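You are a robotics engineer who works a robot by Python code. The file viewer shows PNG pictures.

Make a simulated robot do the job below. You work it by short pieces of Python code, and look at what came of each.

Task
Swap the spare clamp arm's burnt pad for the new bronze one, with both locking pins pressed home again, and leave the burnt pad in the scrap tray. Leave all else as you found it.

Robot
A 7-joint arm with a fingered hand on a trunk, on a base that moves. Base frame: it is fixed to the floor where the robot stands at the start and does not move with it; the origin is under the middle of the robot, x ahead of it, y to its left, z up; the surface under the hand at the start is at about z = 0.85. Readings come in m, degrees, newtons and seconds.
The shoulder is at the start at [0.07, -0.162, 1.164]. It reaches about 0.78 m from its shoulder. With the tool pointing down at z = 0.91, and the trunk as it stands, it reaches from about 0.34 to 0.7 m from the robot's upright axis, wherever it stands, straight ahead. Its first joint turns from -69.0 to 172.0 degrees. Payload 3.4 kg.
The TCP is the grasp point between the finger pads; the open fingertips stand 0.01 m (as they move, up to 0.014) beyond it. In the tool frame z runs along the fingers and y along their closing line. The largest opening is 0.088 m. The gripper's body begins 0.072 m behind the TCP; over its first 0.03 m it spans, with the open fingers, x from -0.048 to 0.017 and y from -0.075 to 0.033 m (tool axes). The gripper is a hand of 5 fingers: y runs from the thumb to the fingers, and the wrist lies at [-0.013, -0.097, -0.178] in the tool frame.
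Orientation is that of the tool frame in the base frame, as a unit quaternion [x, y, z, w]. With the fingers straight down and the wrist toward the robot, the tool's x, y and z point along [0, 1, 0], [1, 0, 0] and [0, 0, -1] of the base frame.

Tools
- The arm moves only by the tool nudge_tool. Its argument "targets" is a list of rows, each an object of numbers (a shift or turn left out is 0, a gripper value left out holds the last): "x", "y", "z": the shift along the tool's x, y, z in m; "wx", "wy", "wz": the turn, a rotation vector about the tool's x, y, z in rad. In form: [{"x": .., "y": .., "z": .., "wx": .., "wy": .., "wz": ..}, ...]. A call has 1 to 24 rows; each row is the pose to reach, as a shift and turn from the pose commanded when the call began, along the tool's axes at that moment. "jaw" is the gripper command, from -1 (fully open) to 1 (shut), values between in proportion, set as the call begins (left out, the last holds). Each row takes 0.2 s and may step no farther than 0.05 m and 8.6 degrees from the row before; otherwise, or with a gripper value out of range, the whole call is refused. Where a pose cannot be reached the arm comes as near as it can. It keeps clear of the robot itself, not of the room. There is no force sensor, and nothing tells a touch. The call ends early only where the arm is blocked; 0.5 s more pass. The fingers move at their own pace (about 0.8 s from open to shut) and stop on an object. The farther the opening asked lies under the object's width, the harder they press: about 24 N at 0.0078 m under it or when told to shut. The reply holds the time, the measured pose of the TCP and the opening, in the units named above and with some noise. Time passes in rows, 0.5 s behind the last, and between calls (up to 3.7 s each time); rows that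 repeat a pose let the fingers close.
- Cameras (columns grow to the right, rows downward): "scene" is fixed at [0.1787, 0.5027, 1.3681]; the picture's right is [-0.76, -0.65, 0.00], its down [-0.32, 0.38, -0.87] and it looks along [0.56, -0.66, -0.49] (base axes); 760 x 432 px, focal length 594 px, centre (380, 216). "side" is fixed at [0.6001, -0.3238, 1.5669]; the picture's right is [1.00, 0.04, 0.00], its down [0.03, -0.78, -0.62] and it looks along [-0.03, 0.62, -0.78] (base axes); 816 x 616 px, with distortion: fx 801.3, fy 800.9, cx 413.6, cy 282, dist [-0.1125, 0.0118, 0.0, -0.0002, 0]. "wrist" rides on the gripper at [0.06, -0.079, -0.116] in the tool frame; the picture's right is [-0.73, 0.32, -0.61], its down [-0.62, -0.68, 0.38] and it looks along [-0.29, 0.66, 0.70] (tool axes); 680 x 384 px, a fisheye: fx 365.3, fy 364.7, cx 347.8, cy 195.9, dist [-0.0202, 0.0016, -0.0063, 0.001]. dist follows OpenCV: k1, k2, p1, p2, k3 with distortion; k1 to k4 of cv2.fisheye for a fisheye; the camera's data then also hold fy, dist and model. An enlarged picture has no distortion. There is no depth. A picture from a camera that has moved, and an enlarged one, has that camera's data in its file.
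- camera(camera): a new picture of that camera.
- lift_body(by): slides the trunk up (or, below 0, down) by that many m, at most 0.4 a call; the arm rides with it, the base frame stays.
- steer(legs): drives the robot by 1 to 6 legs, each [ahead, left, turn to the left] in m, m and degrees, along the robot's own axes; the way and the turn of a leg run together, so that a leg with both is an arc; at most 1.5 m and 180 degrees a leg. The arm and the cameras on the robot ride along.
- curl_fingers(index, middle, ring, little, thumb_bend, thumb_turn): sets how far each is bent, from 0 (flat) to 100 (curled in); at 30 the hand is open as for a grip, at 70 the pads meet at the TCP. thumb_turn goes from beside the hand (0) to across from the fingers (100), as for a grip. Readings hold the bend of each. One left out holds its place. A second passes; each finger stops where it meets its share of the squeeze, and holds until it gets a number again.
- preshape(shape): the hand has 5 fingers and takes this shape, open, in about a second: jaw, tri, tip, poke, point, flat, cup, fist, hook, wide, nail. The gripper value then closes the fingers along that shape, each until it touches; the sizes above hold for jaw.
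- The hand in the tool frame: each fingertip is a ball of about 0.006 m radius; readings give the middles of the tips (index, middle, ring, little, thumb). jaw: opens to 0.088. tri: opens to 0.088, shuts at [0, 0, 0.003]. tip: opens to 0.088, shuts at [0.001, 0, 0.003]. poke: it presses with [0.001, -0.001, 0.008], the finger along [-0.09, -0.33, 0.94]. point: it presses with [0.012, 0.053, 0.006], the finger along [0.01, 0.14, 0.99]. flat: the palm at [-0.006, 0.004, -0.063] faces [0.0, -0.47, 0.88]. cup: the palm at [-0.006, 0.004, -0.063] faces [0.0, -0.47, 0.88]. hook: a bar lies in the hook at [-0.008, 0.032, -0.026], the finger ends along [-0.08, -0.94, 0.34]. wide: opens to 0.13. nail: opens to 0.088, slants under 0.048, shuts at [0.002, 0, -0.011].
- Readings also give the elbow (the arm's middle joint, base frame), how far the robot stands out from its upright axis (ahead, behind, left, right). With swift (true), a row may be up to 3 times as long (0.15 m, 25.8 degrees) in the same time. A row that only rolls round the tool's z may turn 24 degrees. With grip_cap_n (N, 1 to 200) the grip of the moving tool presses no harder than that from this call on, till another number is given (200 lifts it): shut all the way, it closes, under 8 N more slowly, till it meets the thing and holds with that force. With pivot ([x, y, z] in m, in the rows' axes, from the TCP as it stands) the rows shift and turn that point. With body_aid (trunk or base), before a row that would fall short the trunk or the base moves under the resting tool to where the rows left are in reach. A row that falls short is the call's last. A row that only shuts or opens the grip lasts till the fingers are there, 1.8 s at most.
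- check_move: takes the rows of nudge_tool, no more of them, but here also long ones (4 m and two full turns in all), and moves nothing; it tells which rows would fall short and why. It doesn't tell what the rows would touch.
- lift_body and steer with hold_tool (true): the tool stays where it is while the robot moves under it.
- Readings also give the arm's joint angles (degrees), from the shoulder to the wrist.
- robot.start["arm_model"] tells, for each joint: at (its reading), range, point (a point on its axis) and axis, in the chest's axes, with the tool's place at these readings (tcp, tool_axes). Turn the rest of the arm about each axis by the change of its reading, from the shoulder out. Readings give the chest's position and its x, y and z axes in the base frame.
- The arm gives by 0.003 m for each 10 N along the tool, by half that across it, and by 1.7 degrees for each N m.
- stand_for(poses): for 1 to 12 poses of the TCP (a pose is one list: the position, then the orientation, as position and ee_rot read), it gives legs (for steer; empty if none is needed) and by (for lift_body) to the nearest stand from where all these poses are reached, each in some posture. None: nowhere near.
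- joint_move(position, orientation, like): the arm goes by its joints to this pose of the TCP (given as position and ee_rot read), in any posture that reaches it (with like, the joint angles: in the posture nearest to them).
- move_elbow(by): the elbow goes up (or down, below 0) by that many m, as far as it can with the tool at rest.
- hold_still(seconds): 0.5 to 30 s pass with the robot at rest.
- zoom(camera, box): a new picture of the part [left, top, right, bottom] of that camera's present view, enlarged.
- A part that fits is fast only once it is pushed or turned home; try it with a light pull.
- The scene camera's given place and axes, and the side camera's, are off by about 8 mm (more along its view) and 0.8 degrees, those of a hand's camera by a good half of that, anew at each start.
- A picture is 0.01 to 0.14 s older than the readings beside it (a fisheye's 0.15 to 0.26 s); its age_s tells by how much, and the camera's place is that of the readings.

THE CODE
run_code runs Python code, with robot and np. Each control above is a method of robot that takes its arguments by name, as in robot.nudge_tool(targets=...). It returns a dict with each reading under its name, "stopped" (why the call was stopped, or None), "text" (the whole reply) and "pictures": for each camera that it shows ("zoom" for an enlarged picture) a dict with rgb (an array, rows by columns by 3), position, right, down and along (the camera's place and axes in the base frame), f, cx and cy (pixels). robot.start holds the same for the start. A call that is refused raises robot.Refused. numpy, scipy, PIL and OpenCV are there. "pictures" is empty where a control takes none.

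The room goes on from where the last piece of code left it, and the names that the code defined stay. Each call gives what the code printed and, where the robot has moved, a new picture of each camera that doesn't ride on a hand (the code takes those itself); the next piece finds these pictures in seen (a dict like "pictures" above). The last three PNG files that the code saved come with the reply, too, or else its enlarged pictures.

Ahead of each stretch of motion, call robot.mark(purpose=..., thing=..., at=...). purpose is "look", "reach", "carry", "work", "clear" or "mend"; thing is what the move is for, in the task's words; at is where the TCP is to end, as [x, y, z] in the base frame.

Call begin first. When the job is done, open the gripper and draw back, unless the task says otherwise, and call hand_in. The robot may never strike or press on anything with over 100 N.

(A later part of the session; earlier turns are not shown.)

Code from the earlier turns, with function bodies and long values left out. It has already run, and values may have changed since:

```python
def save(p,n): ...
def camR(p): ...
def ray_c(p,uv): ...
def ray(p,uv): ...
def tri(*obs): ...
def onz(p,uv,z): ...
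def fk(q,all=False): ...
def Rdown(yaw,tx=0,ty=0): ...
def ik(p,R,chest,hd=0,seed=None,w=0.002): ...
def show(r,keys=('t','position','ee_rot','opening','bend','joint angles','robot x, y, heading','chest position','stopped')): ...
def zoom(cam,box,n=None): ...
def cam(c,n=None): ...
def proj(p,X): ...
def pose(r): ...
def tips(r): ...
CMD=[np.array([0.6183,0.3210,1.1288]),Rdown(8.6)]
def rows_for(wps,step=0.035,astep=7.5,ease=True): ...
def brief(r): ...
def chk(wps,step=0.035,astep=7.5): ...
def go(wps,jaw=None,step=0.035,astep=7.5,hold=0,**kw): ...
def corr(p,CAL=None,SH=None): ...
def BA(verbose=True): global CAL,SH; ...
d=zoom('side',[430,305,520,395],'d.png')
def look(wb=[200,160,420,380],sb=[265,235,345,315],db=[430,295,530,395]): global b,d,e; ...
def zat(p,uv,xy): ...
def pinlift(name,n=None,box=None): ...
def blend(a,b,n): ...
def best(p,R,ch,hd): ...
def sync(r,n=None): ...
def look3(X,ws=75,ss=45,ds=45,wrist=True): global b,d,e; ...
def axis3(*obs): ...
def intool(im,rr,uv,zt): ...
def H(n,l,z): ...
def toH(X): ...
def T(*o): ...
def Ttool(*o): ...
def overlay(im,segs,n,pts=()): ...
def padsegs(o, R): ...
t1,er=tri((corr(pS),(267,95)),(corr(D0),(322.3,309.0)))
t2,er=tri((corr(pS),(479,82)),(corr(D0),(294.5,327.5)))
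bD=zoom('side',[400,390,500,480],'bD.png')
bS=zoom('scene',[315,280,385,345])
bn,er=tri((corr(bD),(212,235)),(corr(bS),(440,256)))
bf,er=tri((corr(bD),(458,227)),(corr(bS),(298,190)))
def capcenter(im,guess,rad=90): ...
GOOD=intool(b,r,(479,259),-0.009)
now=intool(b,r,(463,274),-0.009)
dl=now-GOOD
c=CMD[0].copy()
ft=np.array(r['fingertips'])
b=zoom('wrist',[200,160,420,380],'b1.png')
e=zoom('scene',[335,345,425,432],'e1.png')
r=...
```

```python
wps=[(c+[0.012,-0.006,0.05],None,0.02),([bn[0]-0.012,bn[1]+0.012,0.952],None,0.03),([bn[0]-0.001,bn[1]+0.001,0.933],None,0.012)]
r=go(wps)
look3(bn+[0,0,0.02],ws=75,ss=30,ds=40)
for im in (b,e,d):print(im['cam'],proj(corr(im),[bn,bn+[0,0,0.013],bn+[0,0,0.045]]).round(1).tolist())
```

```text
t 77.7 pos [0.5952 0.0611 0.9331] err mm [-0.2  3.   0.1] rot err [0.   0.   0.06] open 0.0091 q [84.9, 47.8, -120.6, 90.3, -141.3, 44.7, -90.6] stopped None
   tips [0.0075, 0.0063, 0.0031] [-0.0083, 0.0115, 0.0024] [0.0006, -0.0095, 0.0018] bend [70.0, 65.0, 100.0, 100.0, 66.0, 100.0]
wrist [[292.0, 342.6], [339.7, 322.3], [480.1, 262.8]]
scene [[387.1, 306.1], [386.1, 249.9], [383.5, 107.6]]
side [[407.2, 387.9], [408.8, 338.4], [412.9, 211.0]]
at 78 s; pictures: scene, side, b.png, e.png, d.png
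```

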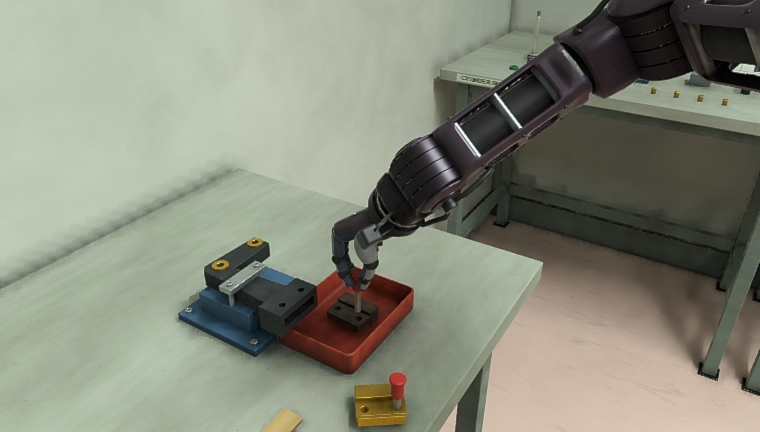

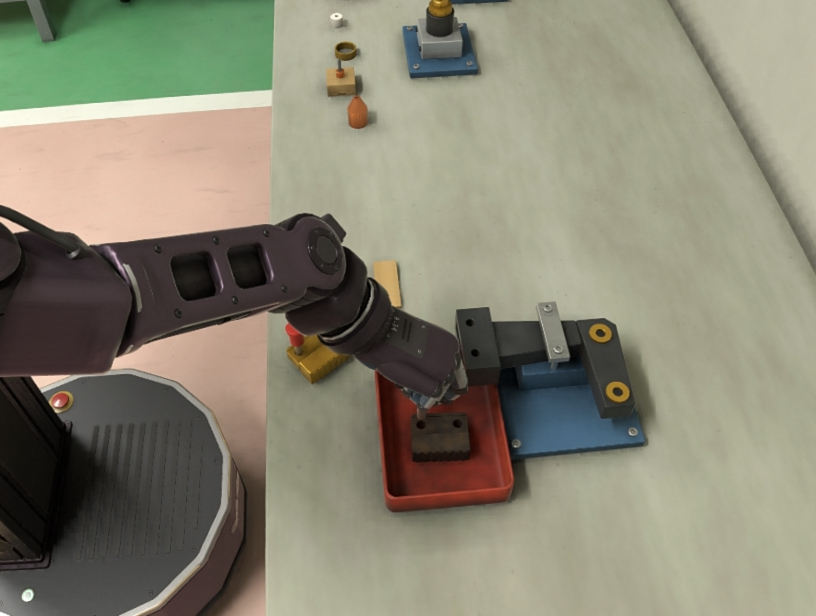

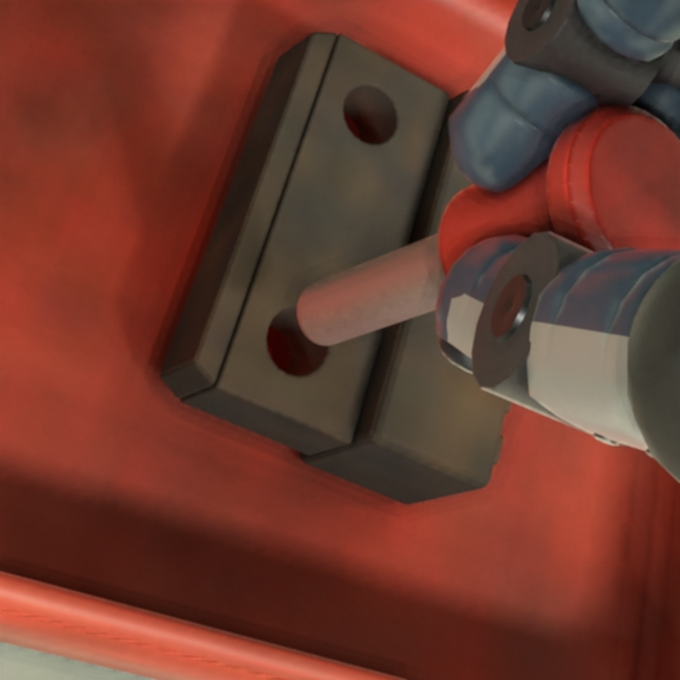

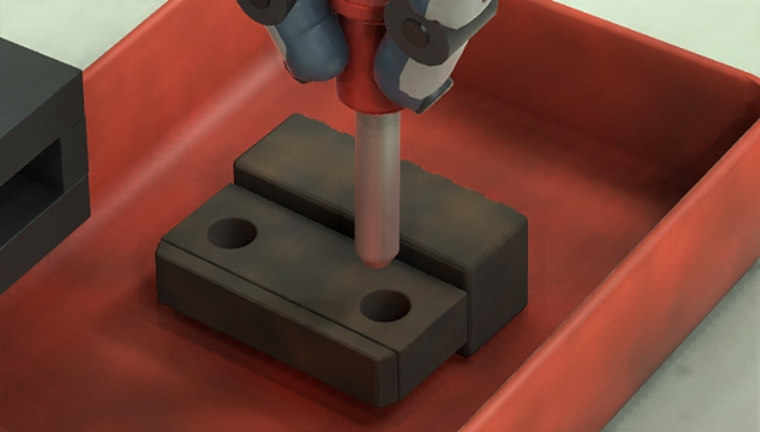

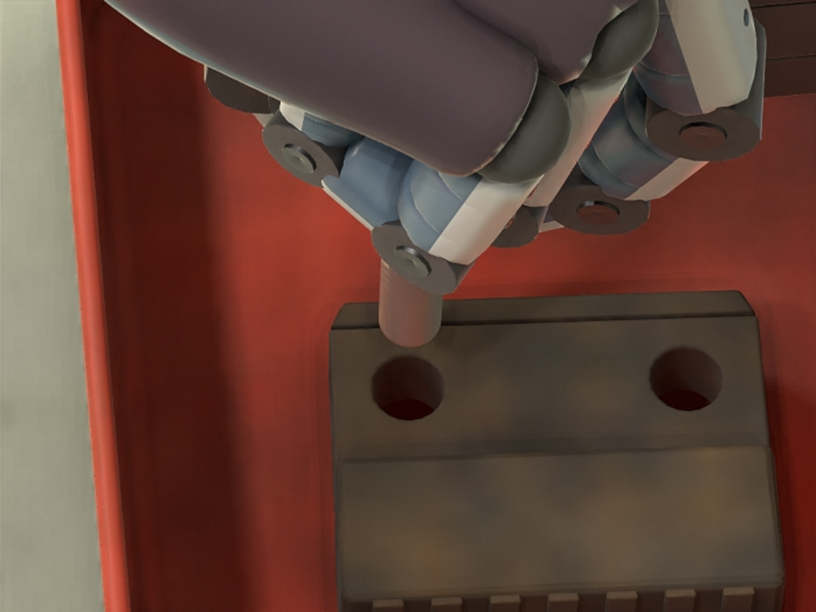

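```python
X,er=tri((corr(e),(377.5,248)),(corr(d),(410,319)));Hh,er2=tri((corr(e),(385,305)),(corr(d),(407.5,388)));print(X,er,Hh,er2,X-Hh)
print('wrist',onz(corr(b),(327,315),X[2])-onz(corr(b),(297,341),Hh[2]))
dlt=Hh-X
r=go([(CMD[0]+[dlt[0],dlt[1],dlt[2]+0.005],None,0.007)])
look3(bn+[0,0,0.012],ws=55,ss=24,ds=30)
for im in (b,e,d):print(im['cam'],proj(corr(im),[Hh,Hh+[0,0,0.005],Hh+[0,0,0.035]]).round(1).tolist())
```

```text
[0.5965 0.0591 0.8845] [0.0001 0.0001] [0.5966 0.0572 0.8701] [0.0002 0.0002] [-0.0001  0.0019  0.0145]
wrist [-0.0012  0.0031  0.0145]
t 78.5 pos [0.5953 0.0583 0.9239] err mm [-0.2  2.1  0.4] rot err [ 0.    0.   -0.11] open 0.0095 q [83.3, 47.4, -120.4, 88.8, -142.5, 43.7, -89.9] stopped None
   tips [0.0075, 0.0063, 0.0031] [-0.0068, 0.0129, 0.0031] [-0.0009, -0.0084, 0.0019] bend [70.0, 65.0, 100.0, 100.0, 66.0, 100.0]
wrist [[296.7, 347.0], [322.9, 335.4], [504.5, 255.9]]
scene [[387.6, 282.7], [387.1, 255.8], [384.1, 90.9]]
side [[409.1, 374.0], [410.0, 348.9], [415.0, 192.5]]
at 79 s; pictures: scene, side, b.png, e.png, d.png
```

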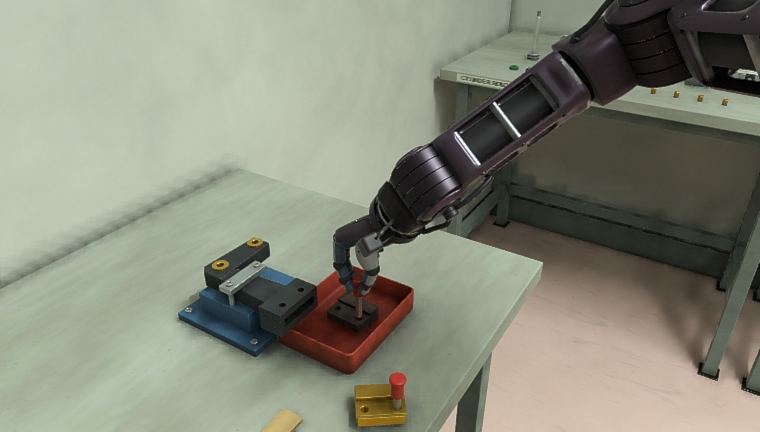

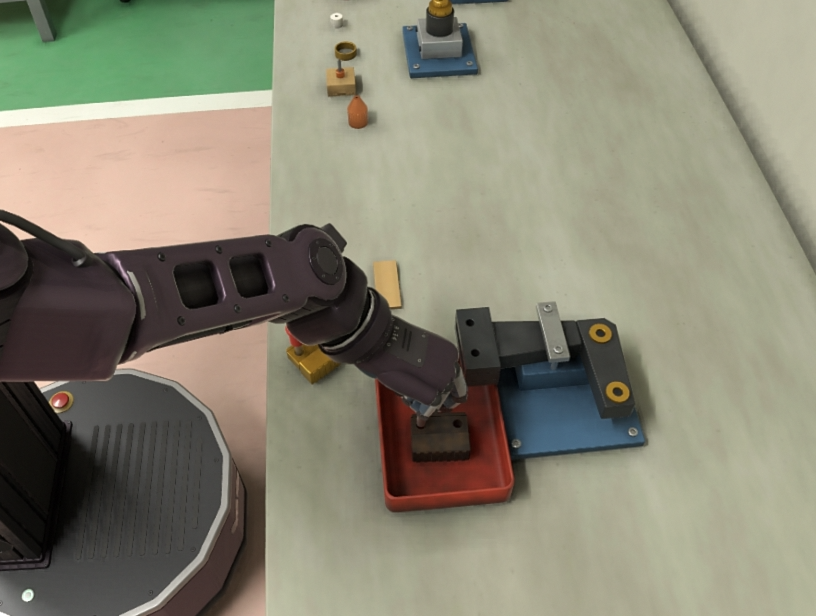

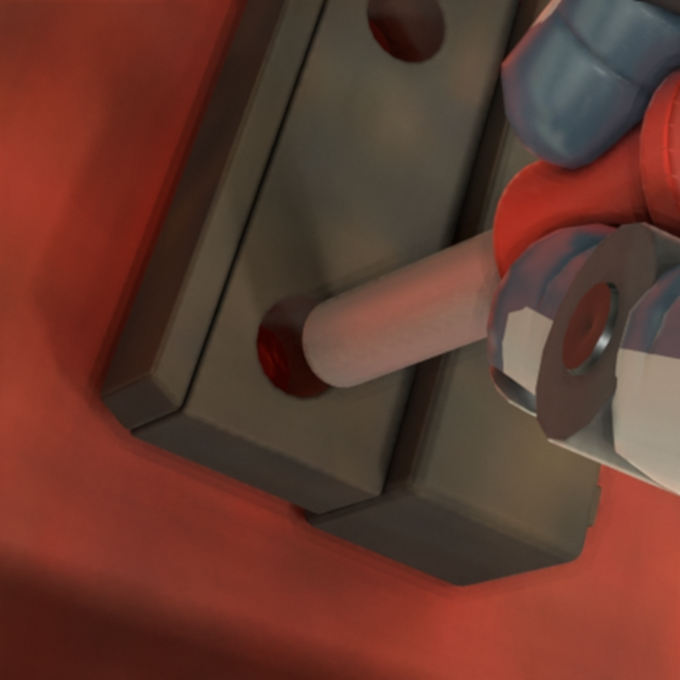

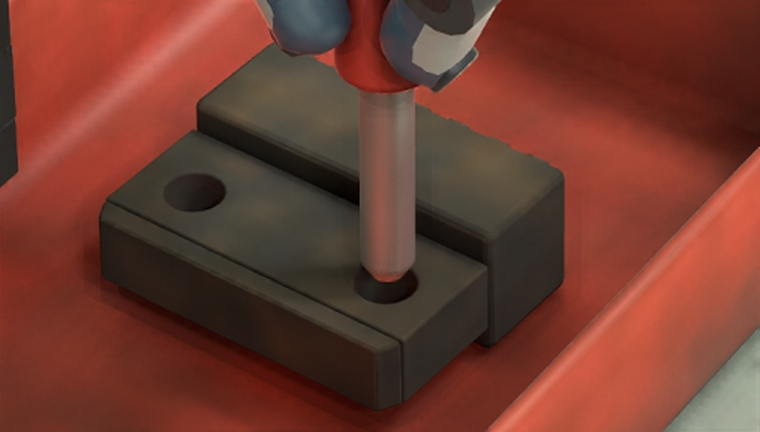

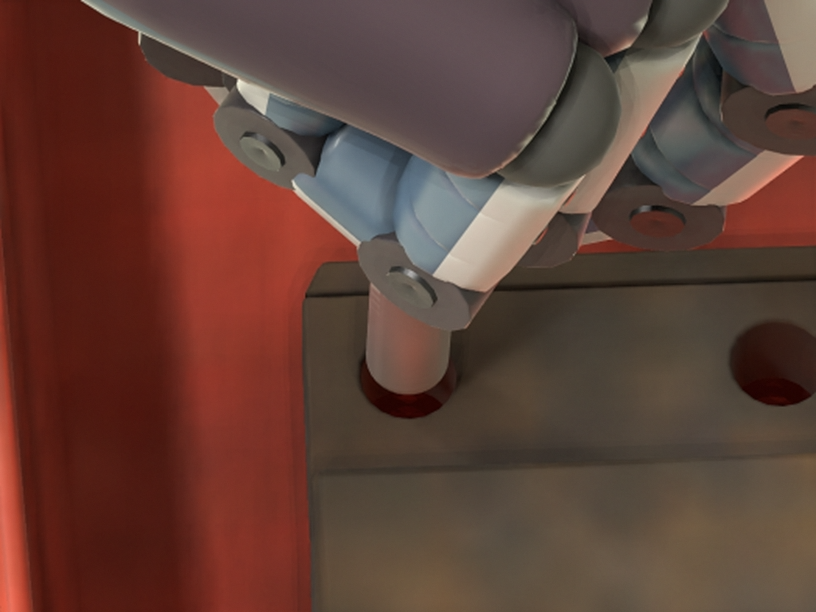

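```python
c1=CMD[0].copy()
r=go([(c1+[0.0002,0.0005,-0.005],None,0.005),(c1+[0.0001,0.0008,-0.0195],None,0.005)])
look3(bn+[0,0,0.02],ws=75,ss=30,ds=40)
print(proj(corr(e),[[*Hh[:2],0.853+0.0612]]))
```

```text
t 79.9 pos [0.5943 0.0591 0.9053] err mm [-1.3  2.1  1.3] rot err [0.   0.   0.06] open 0.0089 q [80.4, 45.9, -119.9, 86.0, -144.6, 42.3, -88.3] stopped None
   tips [0.0075, 0.0063, 0.0031] [-0.0068, 0.0129, 0.0031] [-0.0018, -0.0096, 0.0021] bend [70.0, 65.0, 100.0, 100.0, 66.0, 100.0]
[[382.5194 110.8191]]
at 80 s; pictures: scene, side, b.png, e.png, d.png
```

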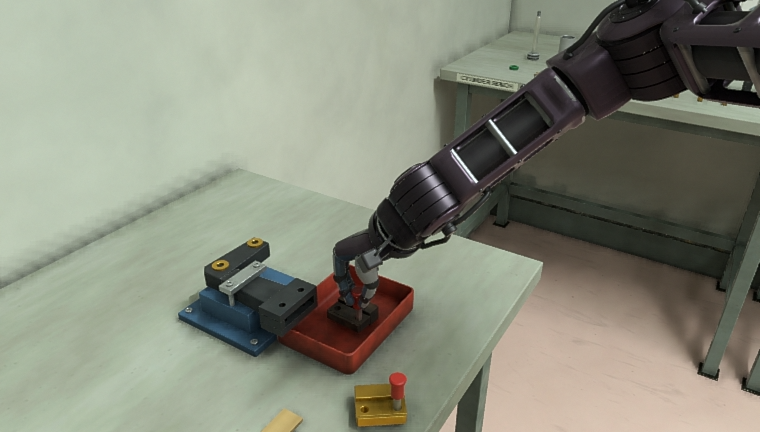

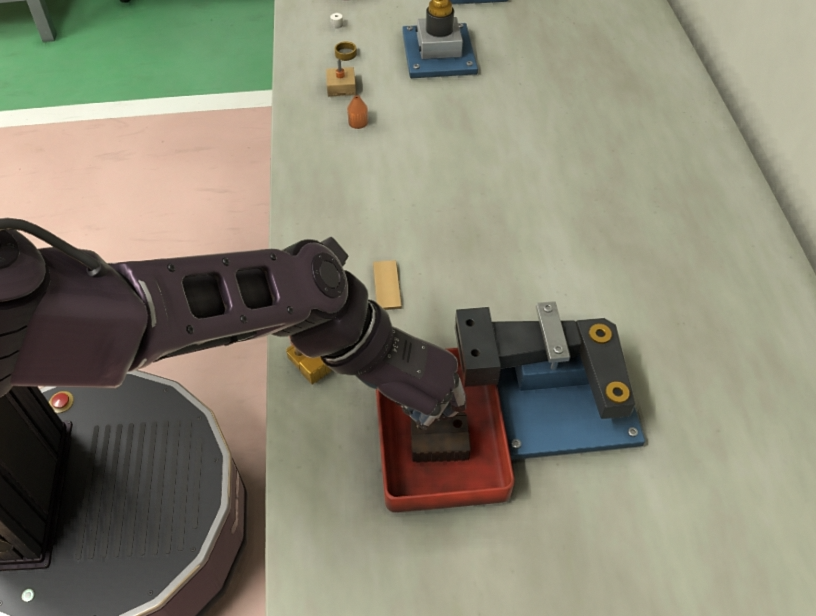

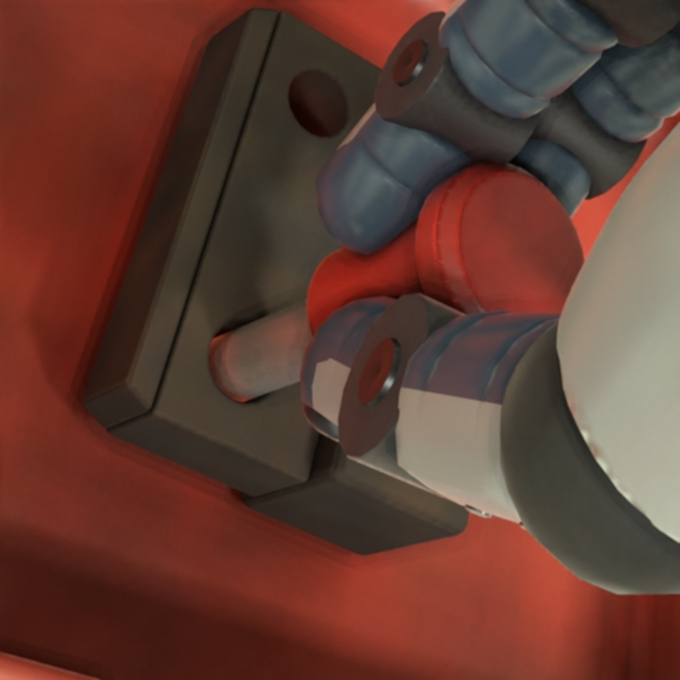

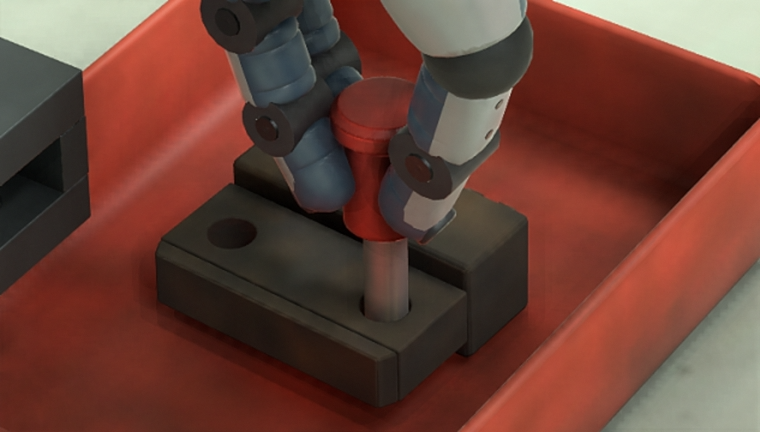

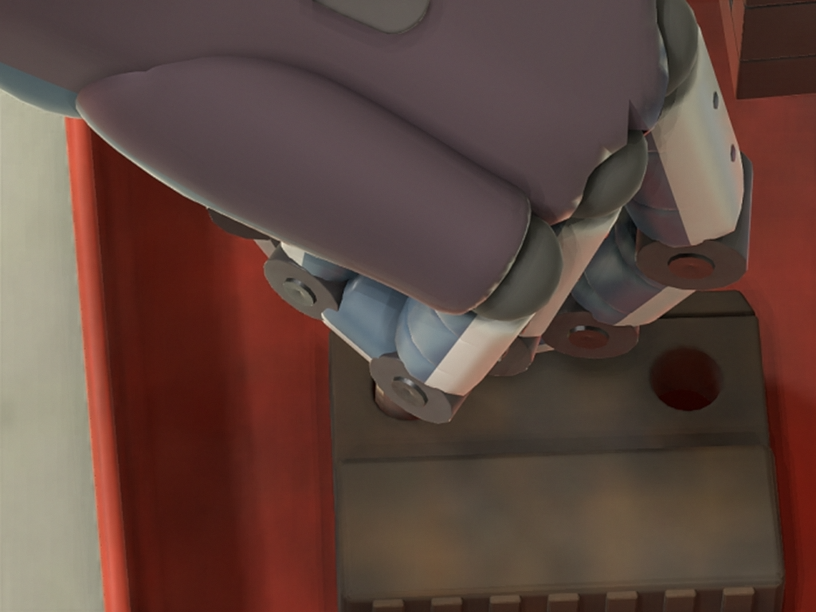

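```python
robot.mark(purpose='clear',thing='locking pin',at=[0.595,0.058,0.94])
c=CMD[0]+[0,-0.0005,-0.0007]
r=go([(c,),(c,),(c,),(c+[0,-0.001,0.036],None,0.018)],jaw=0.3)
pS=zoom('scene',[345,365,420,432],'pS.png');pS['cam']='scene';pD=zoom('side',[270,305,340,375],'pD.png');pD['cam']='side'
e=zoom('scene',[315,270,385,345],'e.png');e['cam']='scene'
```

```text
t 82.3 pos [0.5949 0.0571 0.9399] err mm [-0.7  1.6  0.6] rot err [ 0.08 -0.08 -0.11] open 0.031 q [85.3, 48.9, -119.9, 91.2, -140.8, 45.3, -91.7] stopped None
   tips [0.0072, 0.0206, 0.0026] [-0.0074, 0.0211, 0.0028] [-0.0002, -0.0223, 0.0024] bend [56.0, 56.0, 95.0, 96.0, 54.0, 100.0]
at 82 s; pictures: scene, side, pS.png, pD.png, e.png
```

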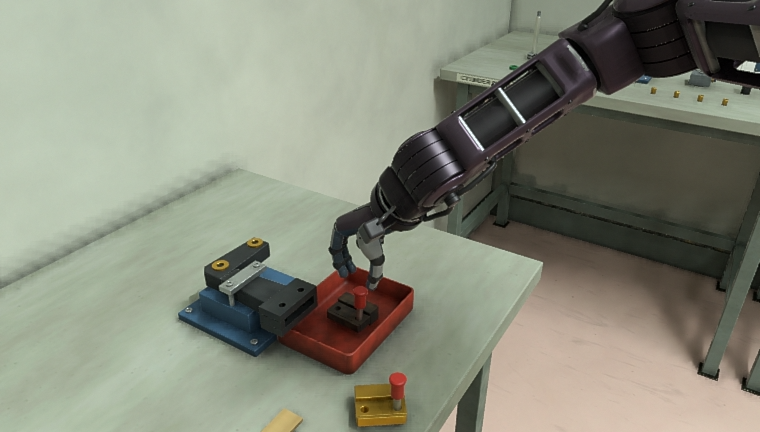

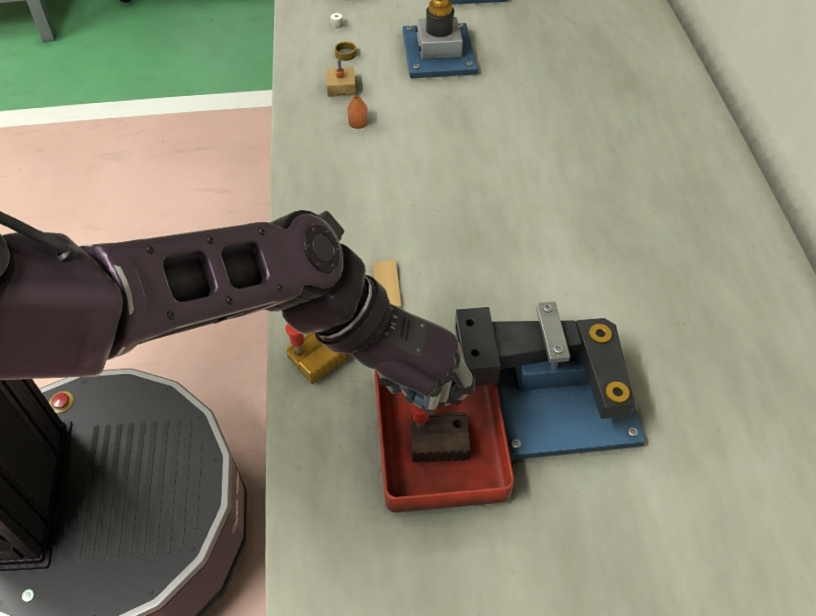

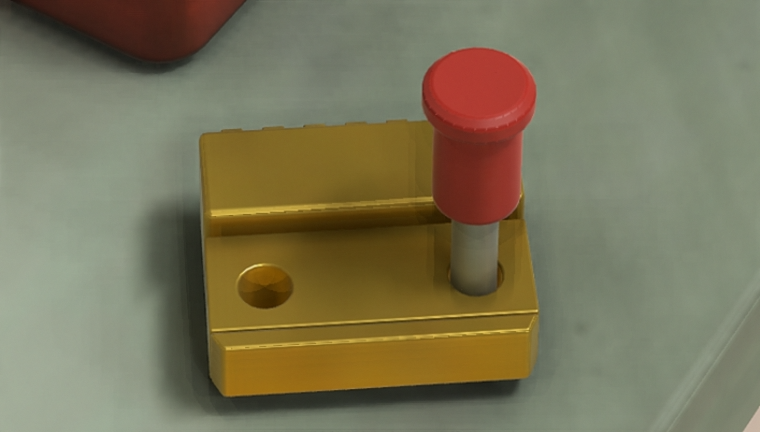

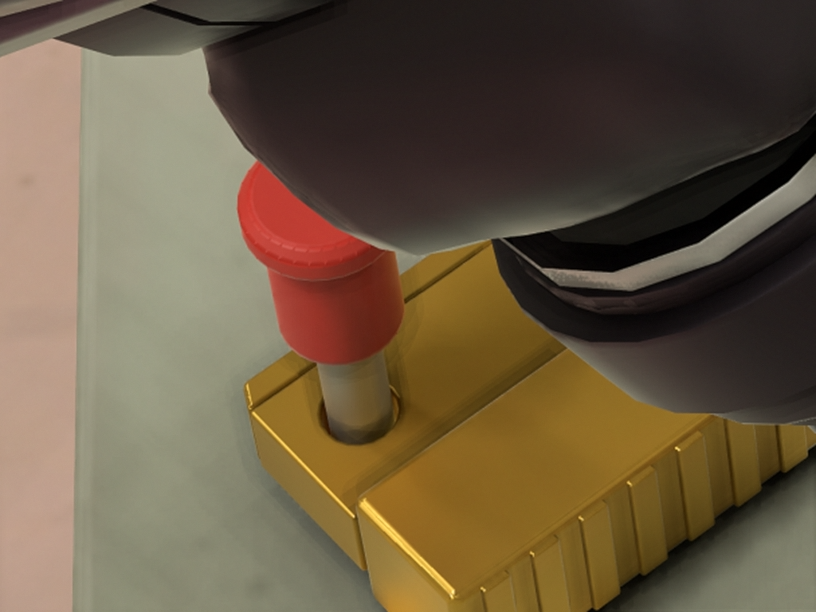

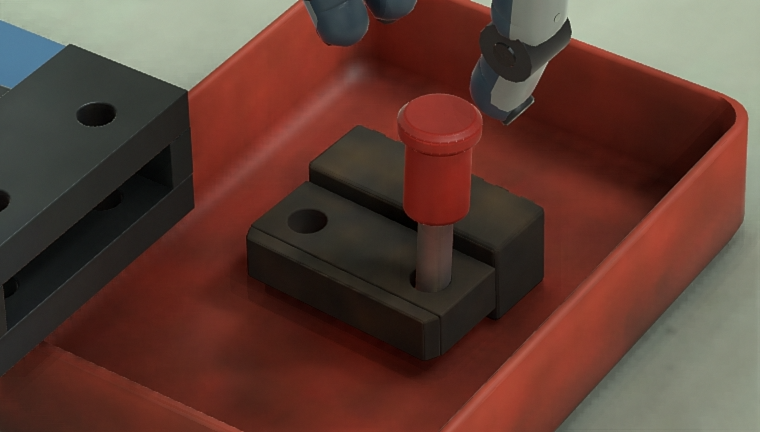

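```python
OFF=np.array([-0.0004,0.0023,0.0007])
def pin_target(top,R): return np.array([top[0],top[1],top[2]-0.009])+R@[-0.0003,-0.0015,0]
def grip_pin(top,R,via):
    global r
    tg=pin_target(top,R)
    r=go(via+[(tg-OFF+[0,0,0.028],R,0.03),(tg-OFF,None,0.011)],jaw=0.3)
    er=R.T@(np.array(r['position'])-tg);print('tool err',er)
    dl=np.zeros(3) if abs(er[0])<0.0008 else R@[-0.6*er[0],0,0]
    r=go([(CMD[0]+dl,)],jaw=0.87,grip_cap_n=20,hold=3)
robot.mark(purpose='reach',thing='locking pin',at=[float(t2[0]),float(t2[1]),0.902])
chk([([0.50,0.115,0.952],Rdown(0)),(t2-[0,0,.009],Rdown(0))])
grip_pin(t2,Rdown(0),[([0.50,0.115,0.950],Rdown(-1))])
b=zoom('wrist',[200,160,420,380],'b1.png');e=zoom('scene',[335,345,425,432],'e1.png')
```

```text
6 every row is in reach
fingertips at the last pose, as now bent (base frame): [[0.486, 0.148, 0.899], [0.486, 0.134, 0.899], [0.459, 0.12, 0.949], [0.458, 0.11, 0.954], [0.443, 0.141, 0.9]]
t 84.6 pos [0.4631 0.1386 0.9016] err mm [-0.4  2.4  0.3] rot err [0.32 0.   0.  ] open 0.031 q [75.5, 46.4, -120.3, 116.6, -161.7, 66.3, -70.8] stopped None
   tips [0.0072, 0.0206, 0.0026] [-0.0074, 0.0211, 0.0028] [-0.0002, -0.0223, 0.0024] bend [56.0, 56.0, 95.0, 96.0, 54.0, 100.0]
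tool err [ 0.0001 -0.      0.0004]
t 86.4 pos [0.4633 0.1387 0.9015] err mm [-0.2  2.5  0.2] rot err [0.32 0.   0.  ] open 0.0096 q [75.5, 46.4, -120.3, 116.5, -161.7, 66.3, -70.7] stopped None
   tips [0.0067, 0.0092, 0.0025] [-0.0087, 0.0089, 0.0031] [0.0005, -0.0111, 0.0023] bend [68.0, 67.0, 100.0, 100.0, 65.0, 100.0]
at 86 s; pictures: scene, side, b1.png, e1.png
```

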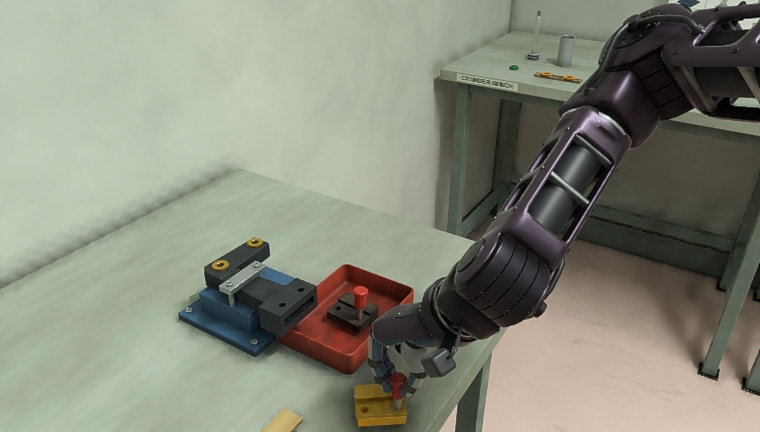

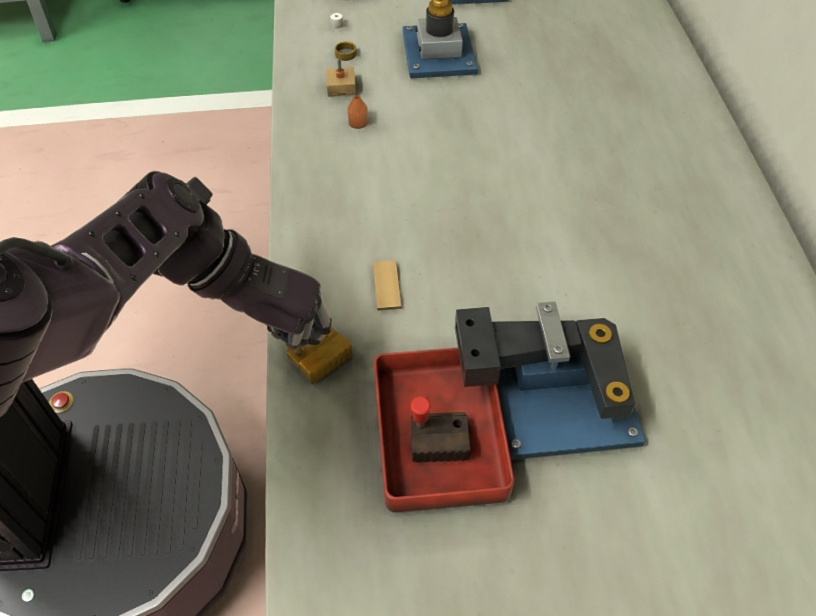

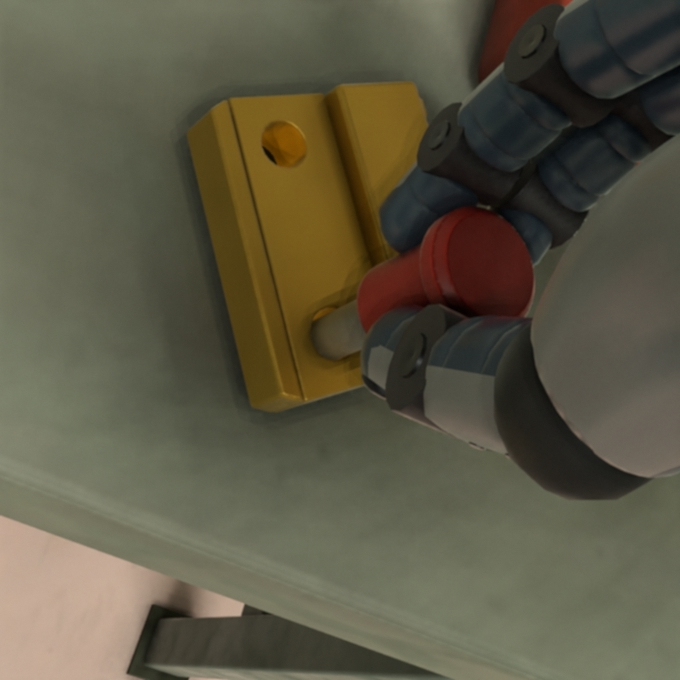

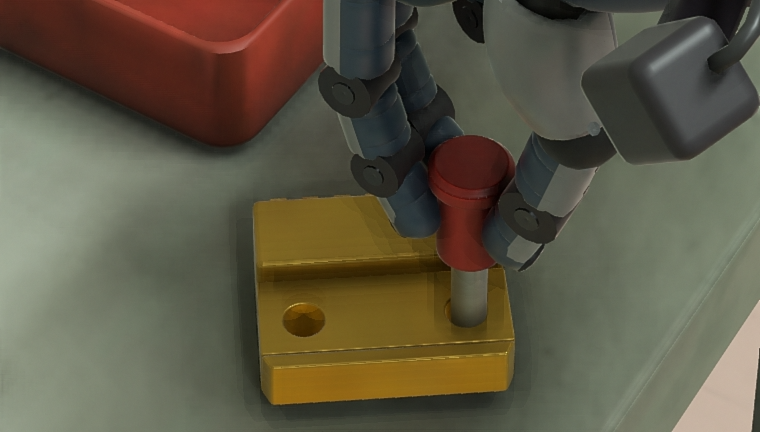

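```python
robot.mark(purpose='carry',thing='locking pin',at=[float(bf[0]),float(bf[1]),0.905])
c=CMD[0].copy();RF=Rdown(-40)
tg=bf+RF@[-0.0005,-0.0005,0]-OFF
wps=[(c+[0,0,0.008],None,0.004),(c+[0,0,0.026],None,0.009),(c+[0.02,-0.005,0.052],Rdown(-4),0.025),([0.598,0.102,0.956],Rdown(-30)),([tg[0],tg[1],0.950],RF,0.028),([tg[0],tg[1],0.932],None,0.012)]
chk(wps);r=go(wps)
look3(bf+[0,0,0.02],ws=75,ss=30,ds=40)
for im in (b,e,d):print(im['cam'],proj(corr(im),[bf,bf+[0,0,0.013],bf+[0,0,0.045]]).round(1).tolist())
```

```text
14 every row is in reach
fingertips at the last pose, as now bent (base frame): [[0.643, 0.06, 0.929], [0.634, 0.048, 0.929], [0.614, 0.049, 0.986], [0.608, 0.041, 0.99], [0.624, 0.067, 0.93]]
t 89.7 pos [0.6319 0.0609 0.9313] err mm [-0.2  2.8 -0.7] rot err [ 0.21  0.1  -0.1 ] open 0.0102 q [78.4, 35.6, -109.9, 72.9, -132.4, 66.7, -73.5] stopped None
   tips [0.0067, 0.0092, 0.0025] [-0.0087, 0.0089, 0.0031] [0.0005, -0.0111, 0.0023] bend [68.0, 67.0, 100.0, 100.0, 64.0, 100.0]
wrist [[296.3, 343.2], [343.1, 322.2], [481.3, 260.4]]
scene [[384.3, 306.5], [382.1, 251.1], [376.4, 110.6]]
side [[403.2, 386.2], [408.4, 336.7], [421.8, 209.4]]
at 90 s; pictures: scene, side, b.png, e.png, d.png
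```

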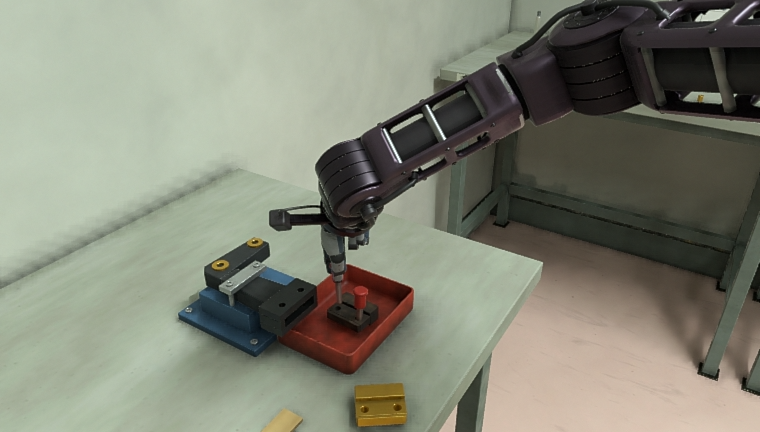

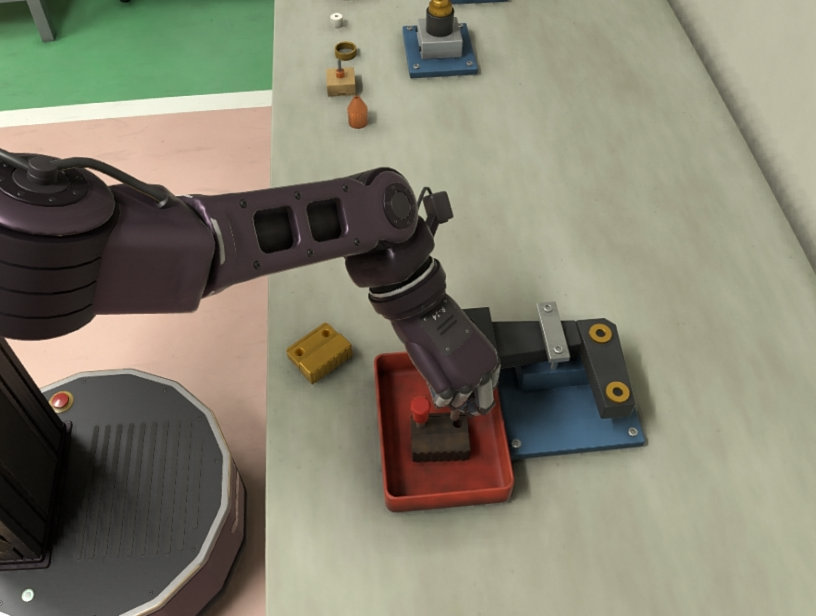

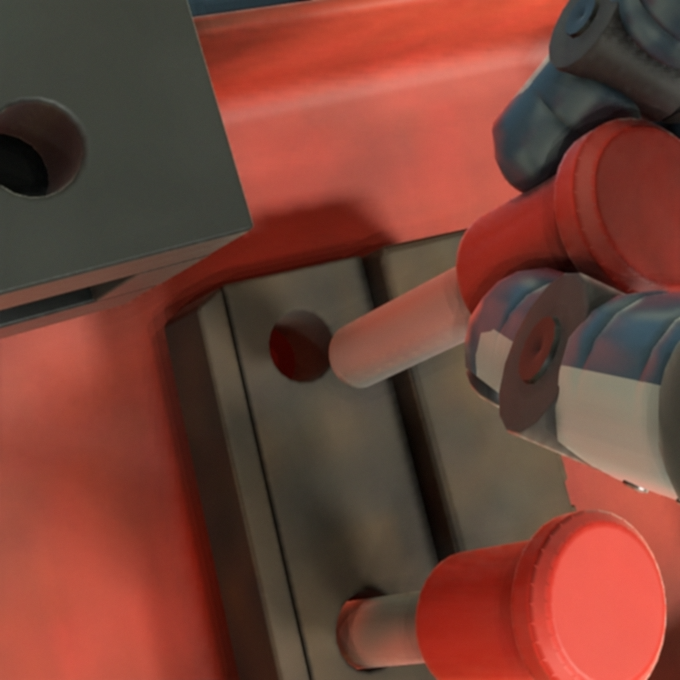

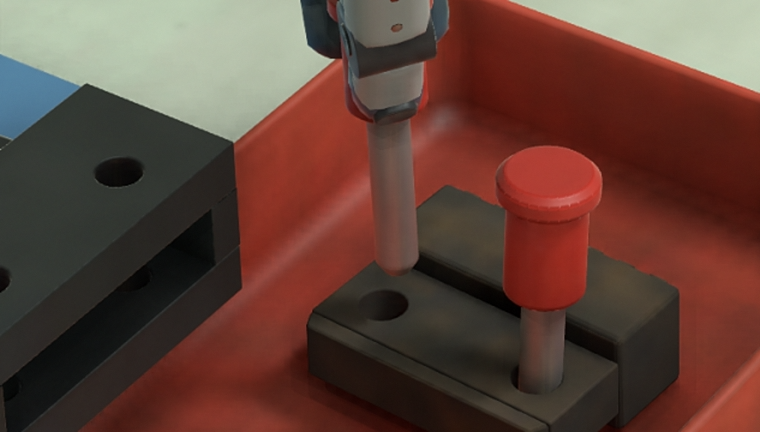

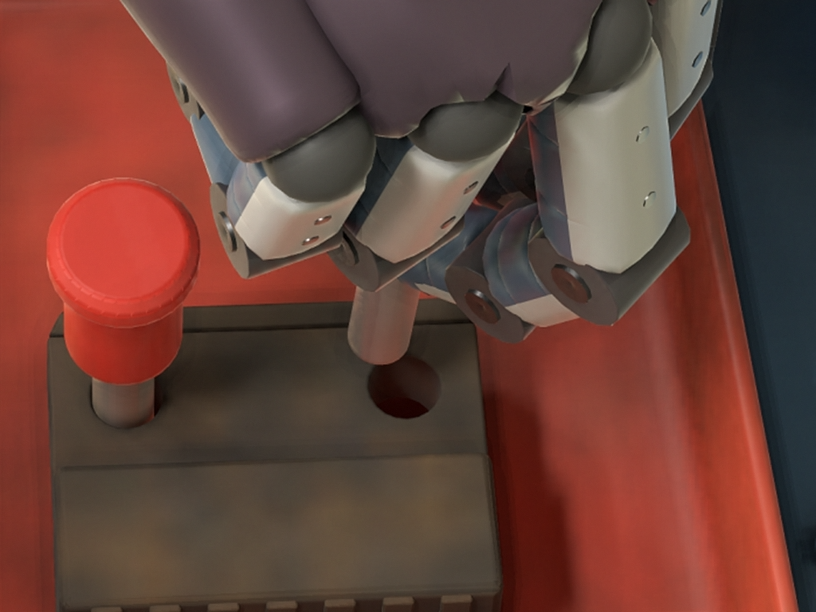

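```python
X,er=tri((corr(e),(396.5,255)),(corr(d),(379,336)));Hh,er2=tri((corr(e),(383,305)),(corr(d),(404,386)));print(X,er,Hh,er2,X-Hh)
print('wrist',onz(corr(b),(360,355),X[2])-onz(corr(b),(301,345),Hh[2]))
dlt=Hh-X
r=go([(CMD[0]+[dlt[0],dlt[1],dlt[2]+0.005],None,0.007)])
look3(bf+[0,0,0.012],ws=55,ss=24,ds=30)
for im in (b,e,d):print(im['cam'],proj(corr(im),[Hh,Hh+[0,0,0.005],Hh+[0,0,0.035]]).round(1).tolist())
```

```text
[0.6287 0.0601 0.8834] [0.0002 0.0002] [0.6325 0.0604 0.87  ] [0.0001 0.0001] [-0.0038 -0.0003  0.0135]
wrist [-0.004  -0.0007  0.0135]
t 90.7 pos [0.6355 0.0608 0.9234] err mm [-0.4  2.4 -0.1] rot err [ 0.06  0.15 -0.1 ] open 0.0103 q [77.4, 34.3, -109.9, 70.0, -132.3, 65.3, -74.2] stopped None
   tips [0.0073, 0.0081, 0.0028] [-0.0087, 0.0089, 0.0031] [0.0005, -0.0111, 0.0023] bend [68.0, 67.0, 100.0, 100.0, 64.0, 100.0]
wrist [[298.6, 344.2], [324.6, 333.6], [504.2, 259.8]]
scene [[384.5, 282.5], [383.4, 256.0], [376.8, 93.2]]
side [[404.2, 372.0], [406.8, 346.8], [423.3, 190.6]]
at 91 s; pictures: scene, side, b.png, e.png, d.png
```

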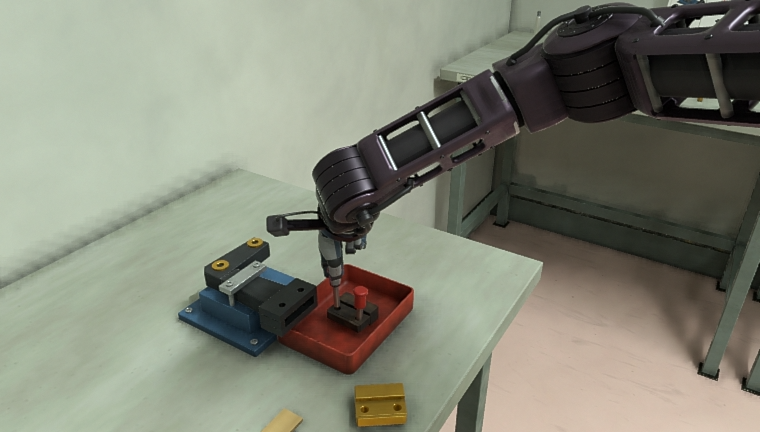

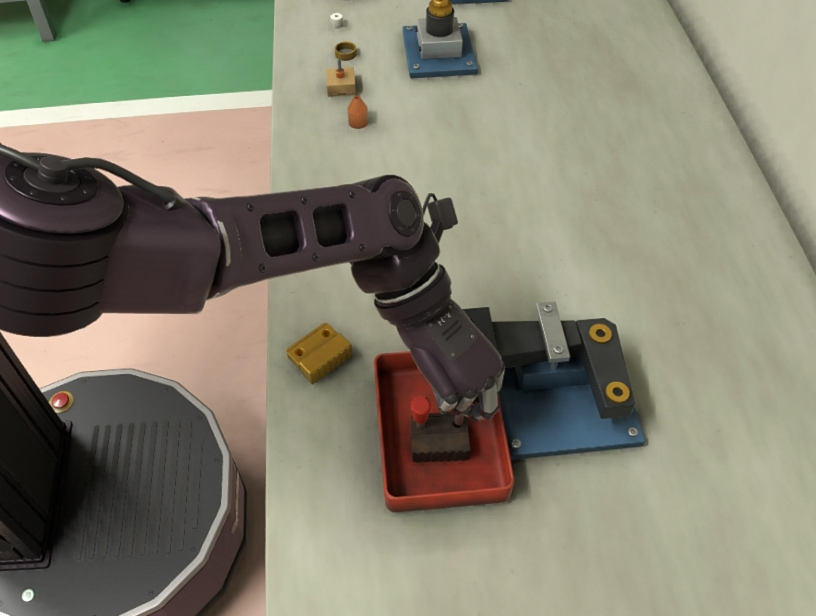

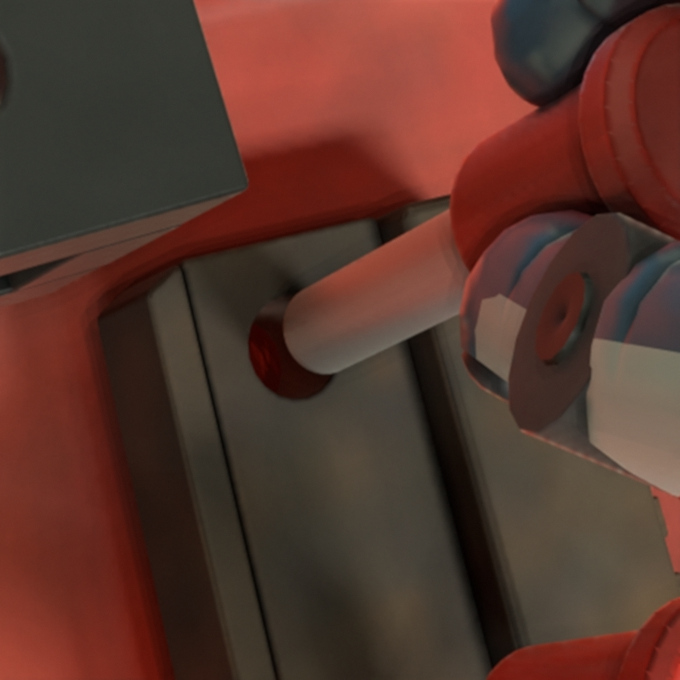

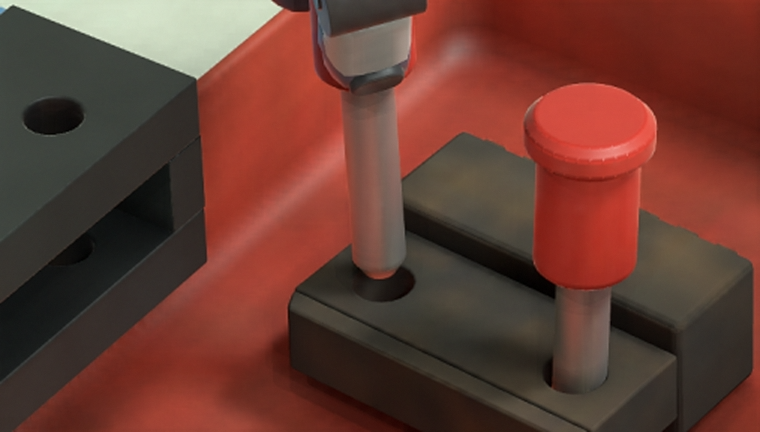

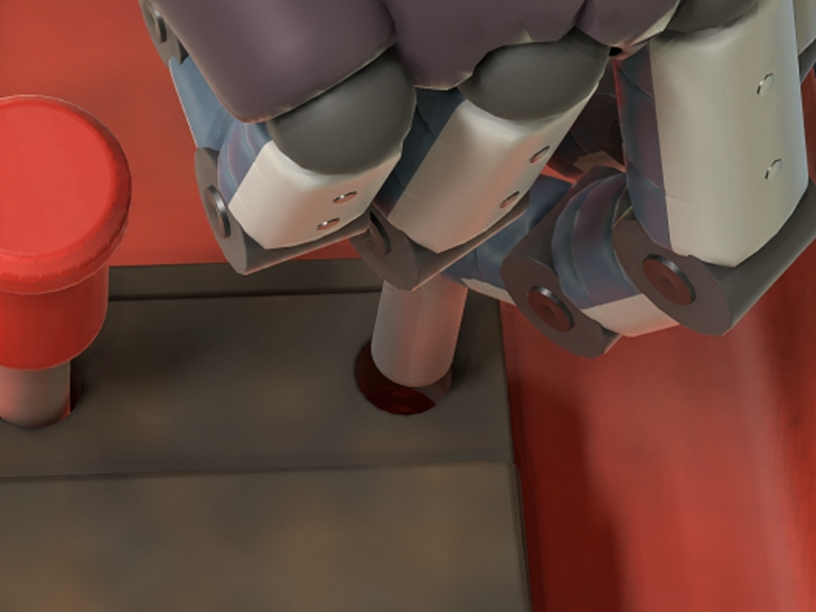

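```python
c1=CMD[0].copy()
r=go([(c1+[-0.0008,-0.0002,-0.002],None,0.005),(c1+[-0.0008,-0.0002,-0.007],None,0.005),(c1+[-0.0014,-0.0002,-0.0195],None,0.005)])
look3(bf+[0,0,0.02],ws=75,ss=30,ds=40)
```

```text
t 92.2 pos [0.6352 0.0601 0.9048] err mm [0.7 1.9 0.8] rot err [ 0.21  0.1  -0.1 ] open 0.0099 q [75.0, 32.8, -110.1, 66.7, -133.3, 63.0, -73.6] stopped None
   tips [0.0073, 0.0081, 0.0028] [-0.0087, 0.0089, 0.0031] [0.0005, -0.0111, 0.0023] bend [68.0, 68.0, 100.0, 100.0, 64.0, 100.0]
at 92 s; pictures: scene, side, b.png, e.png, d.png
```

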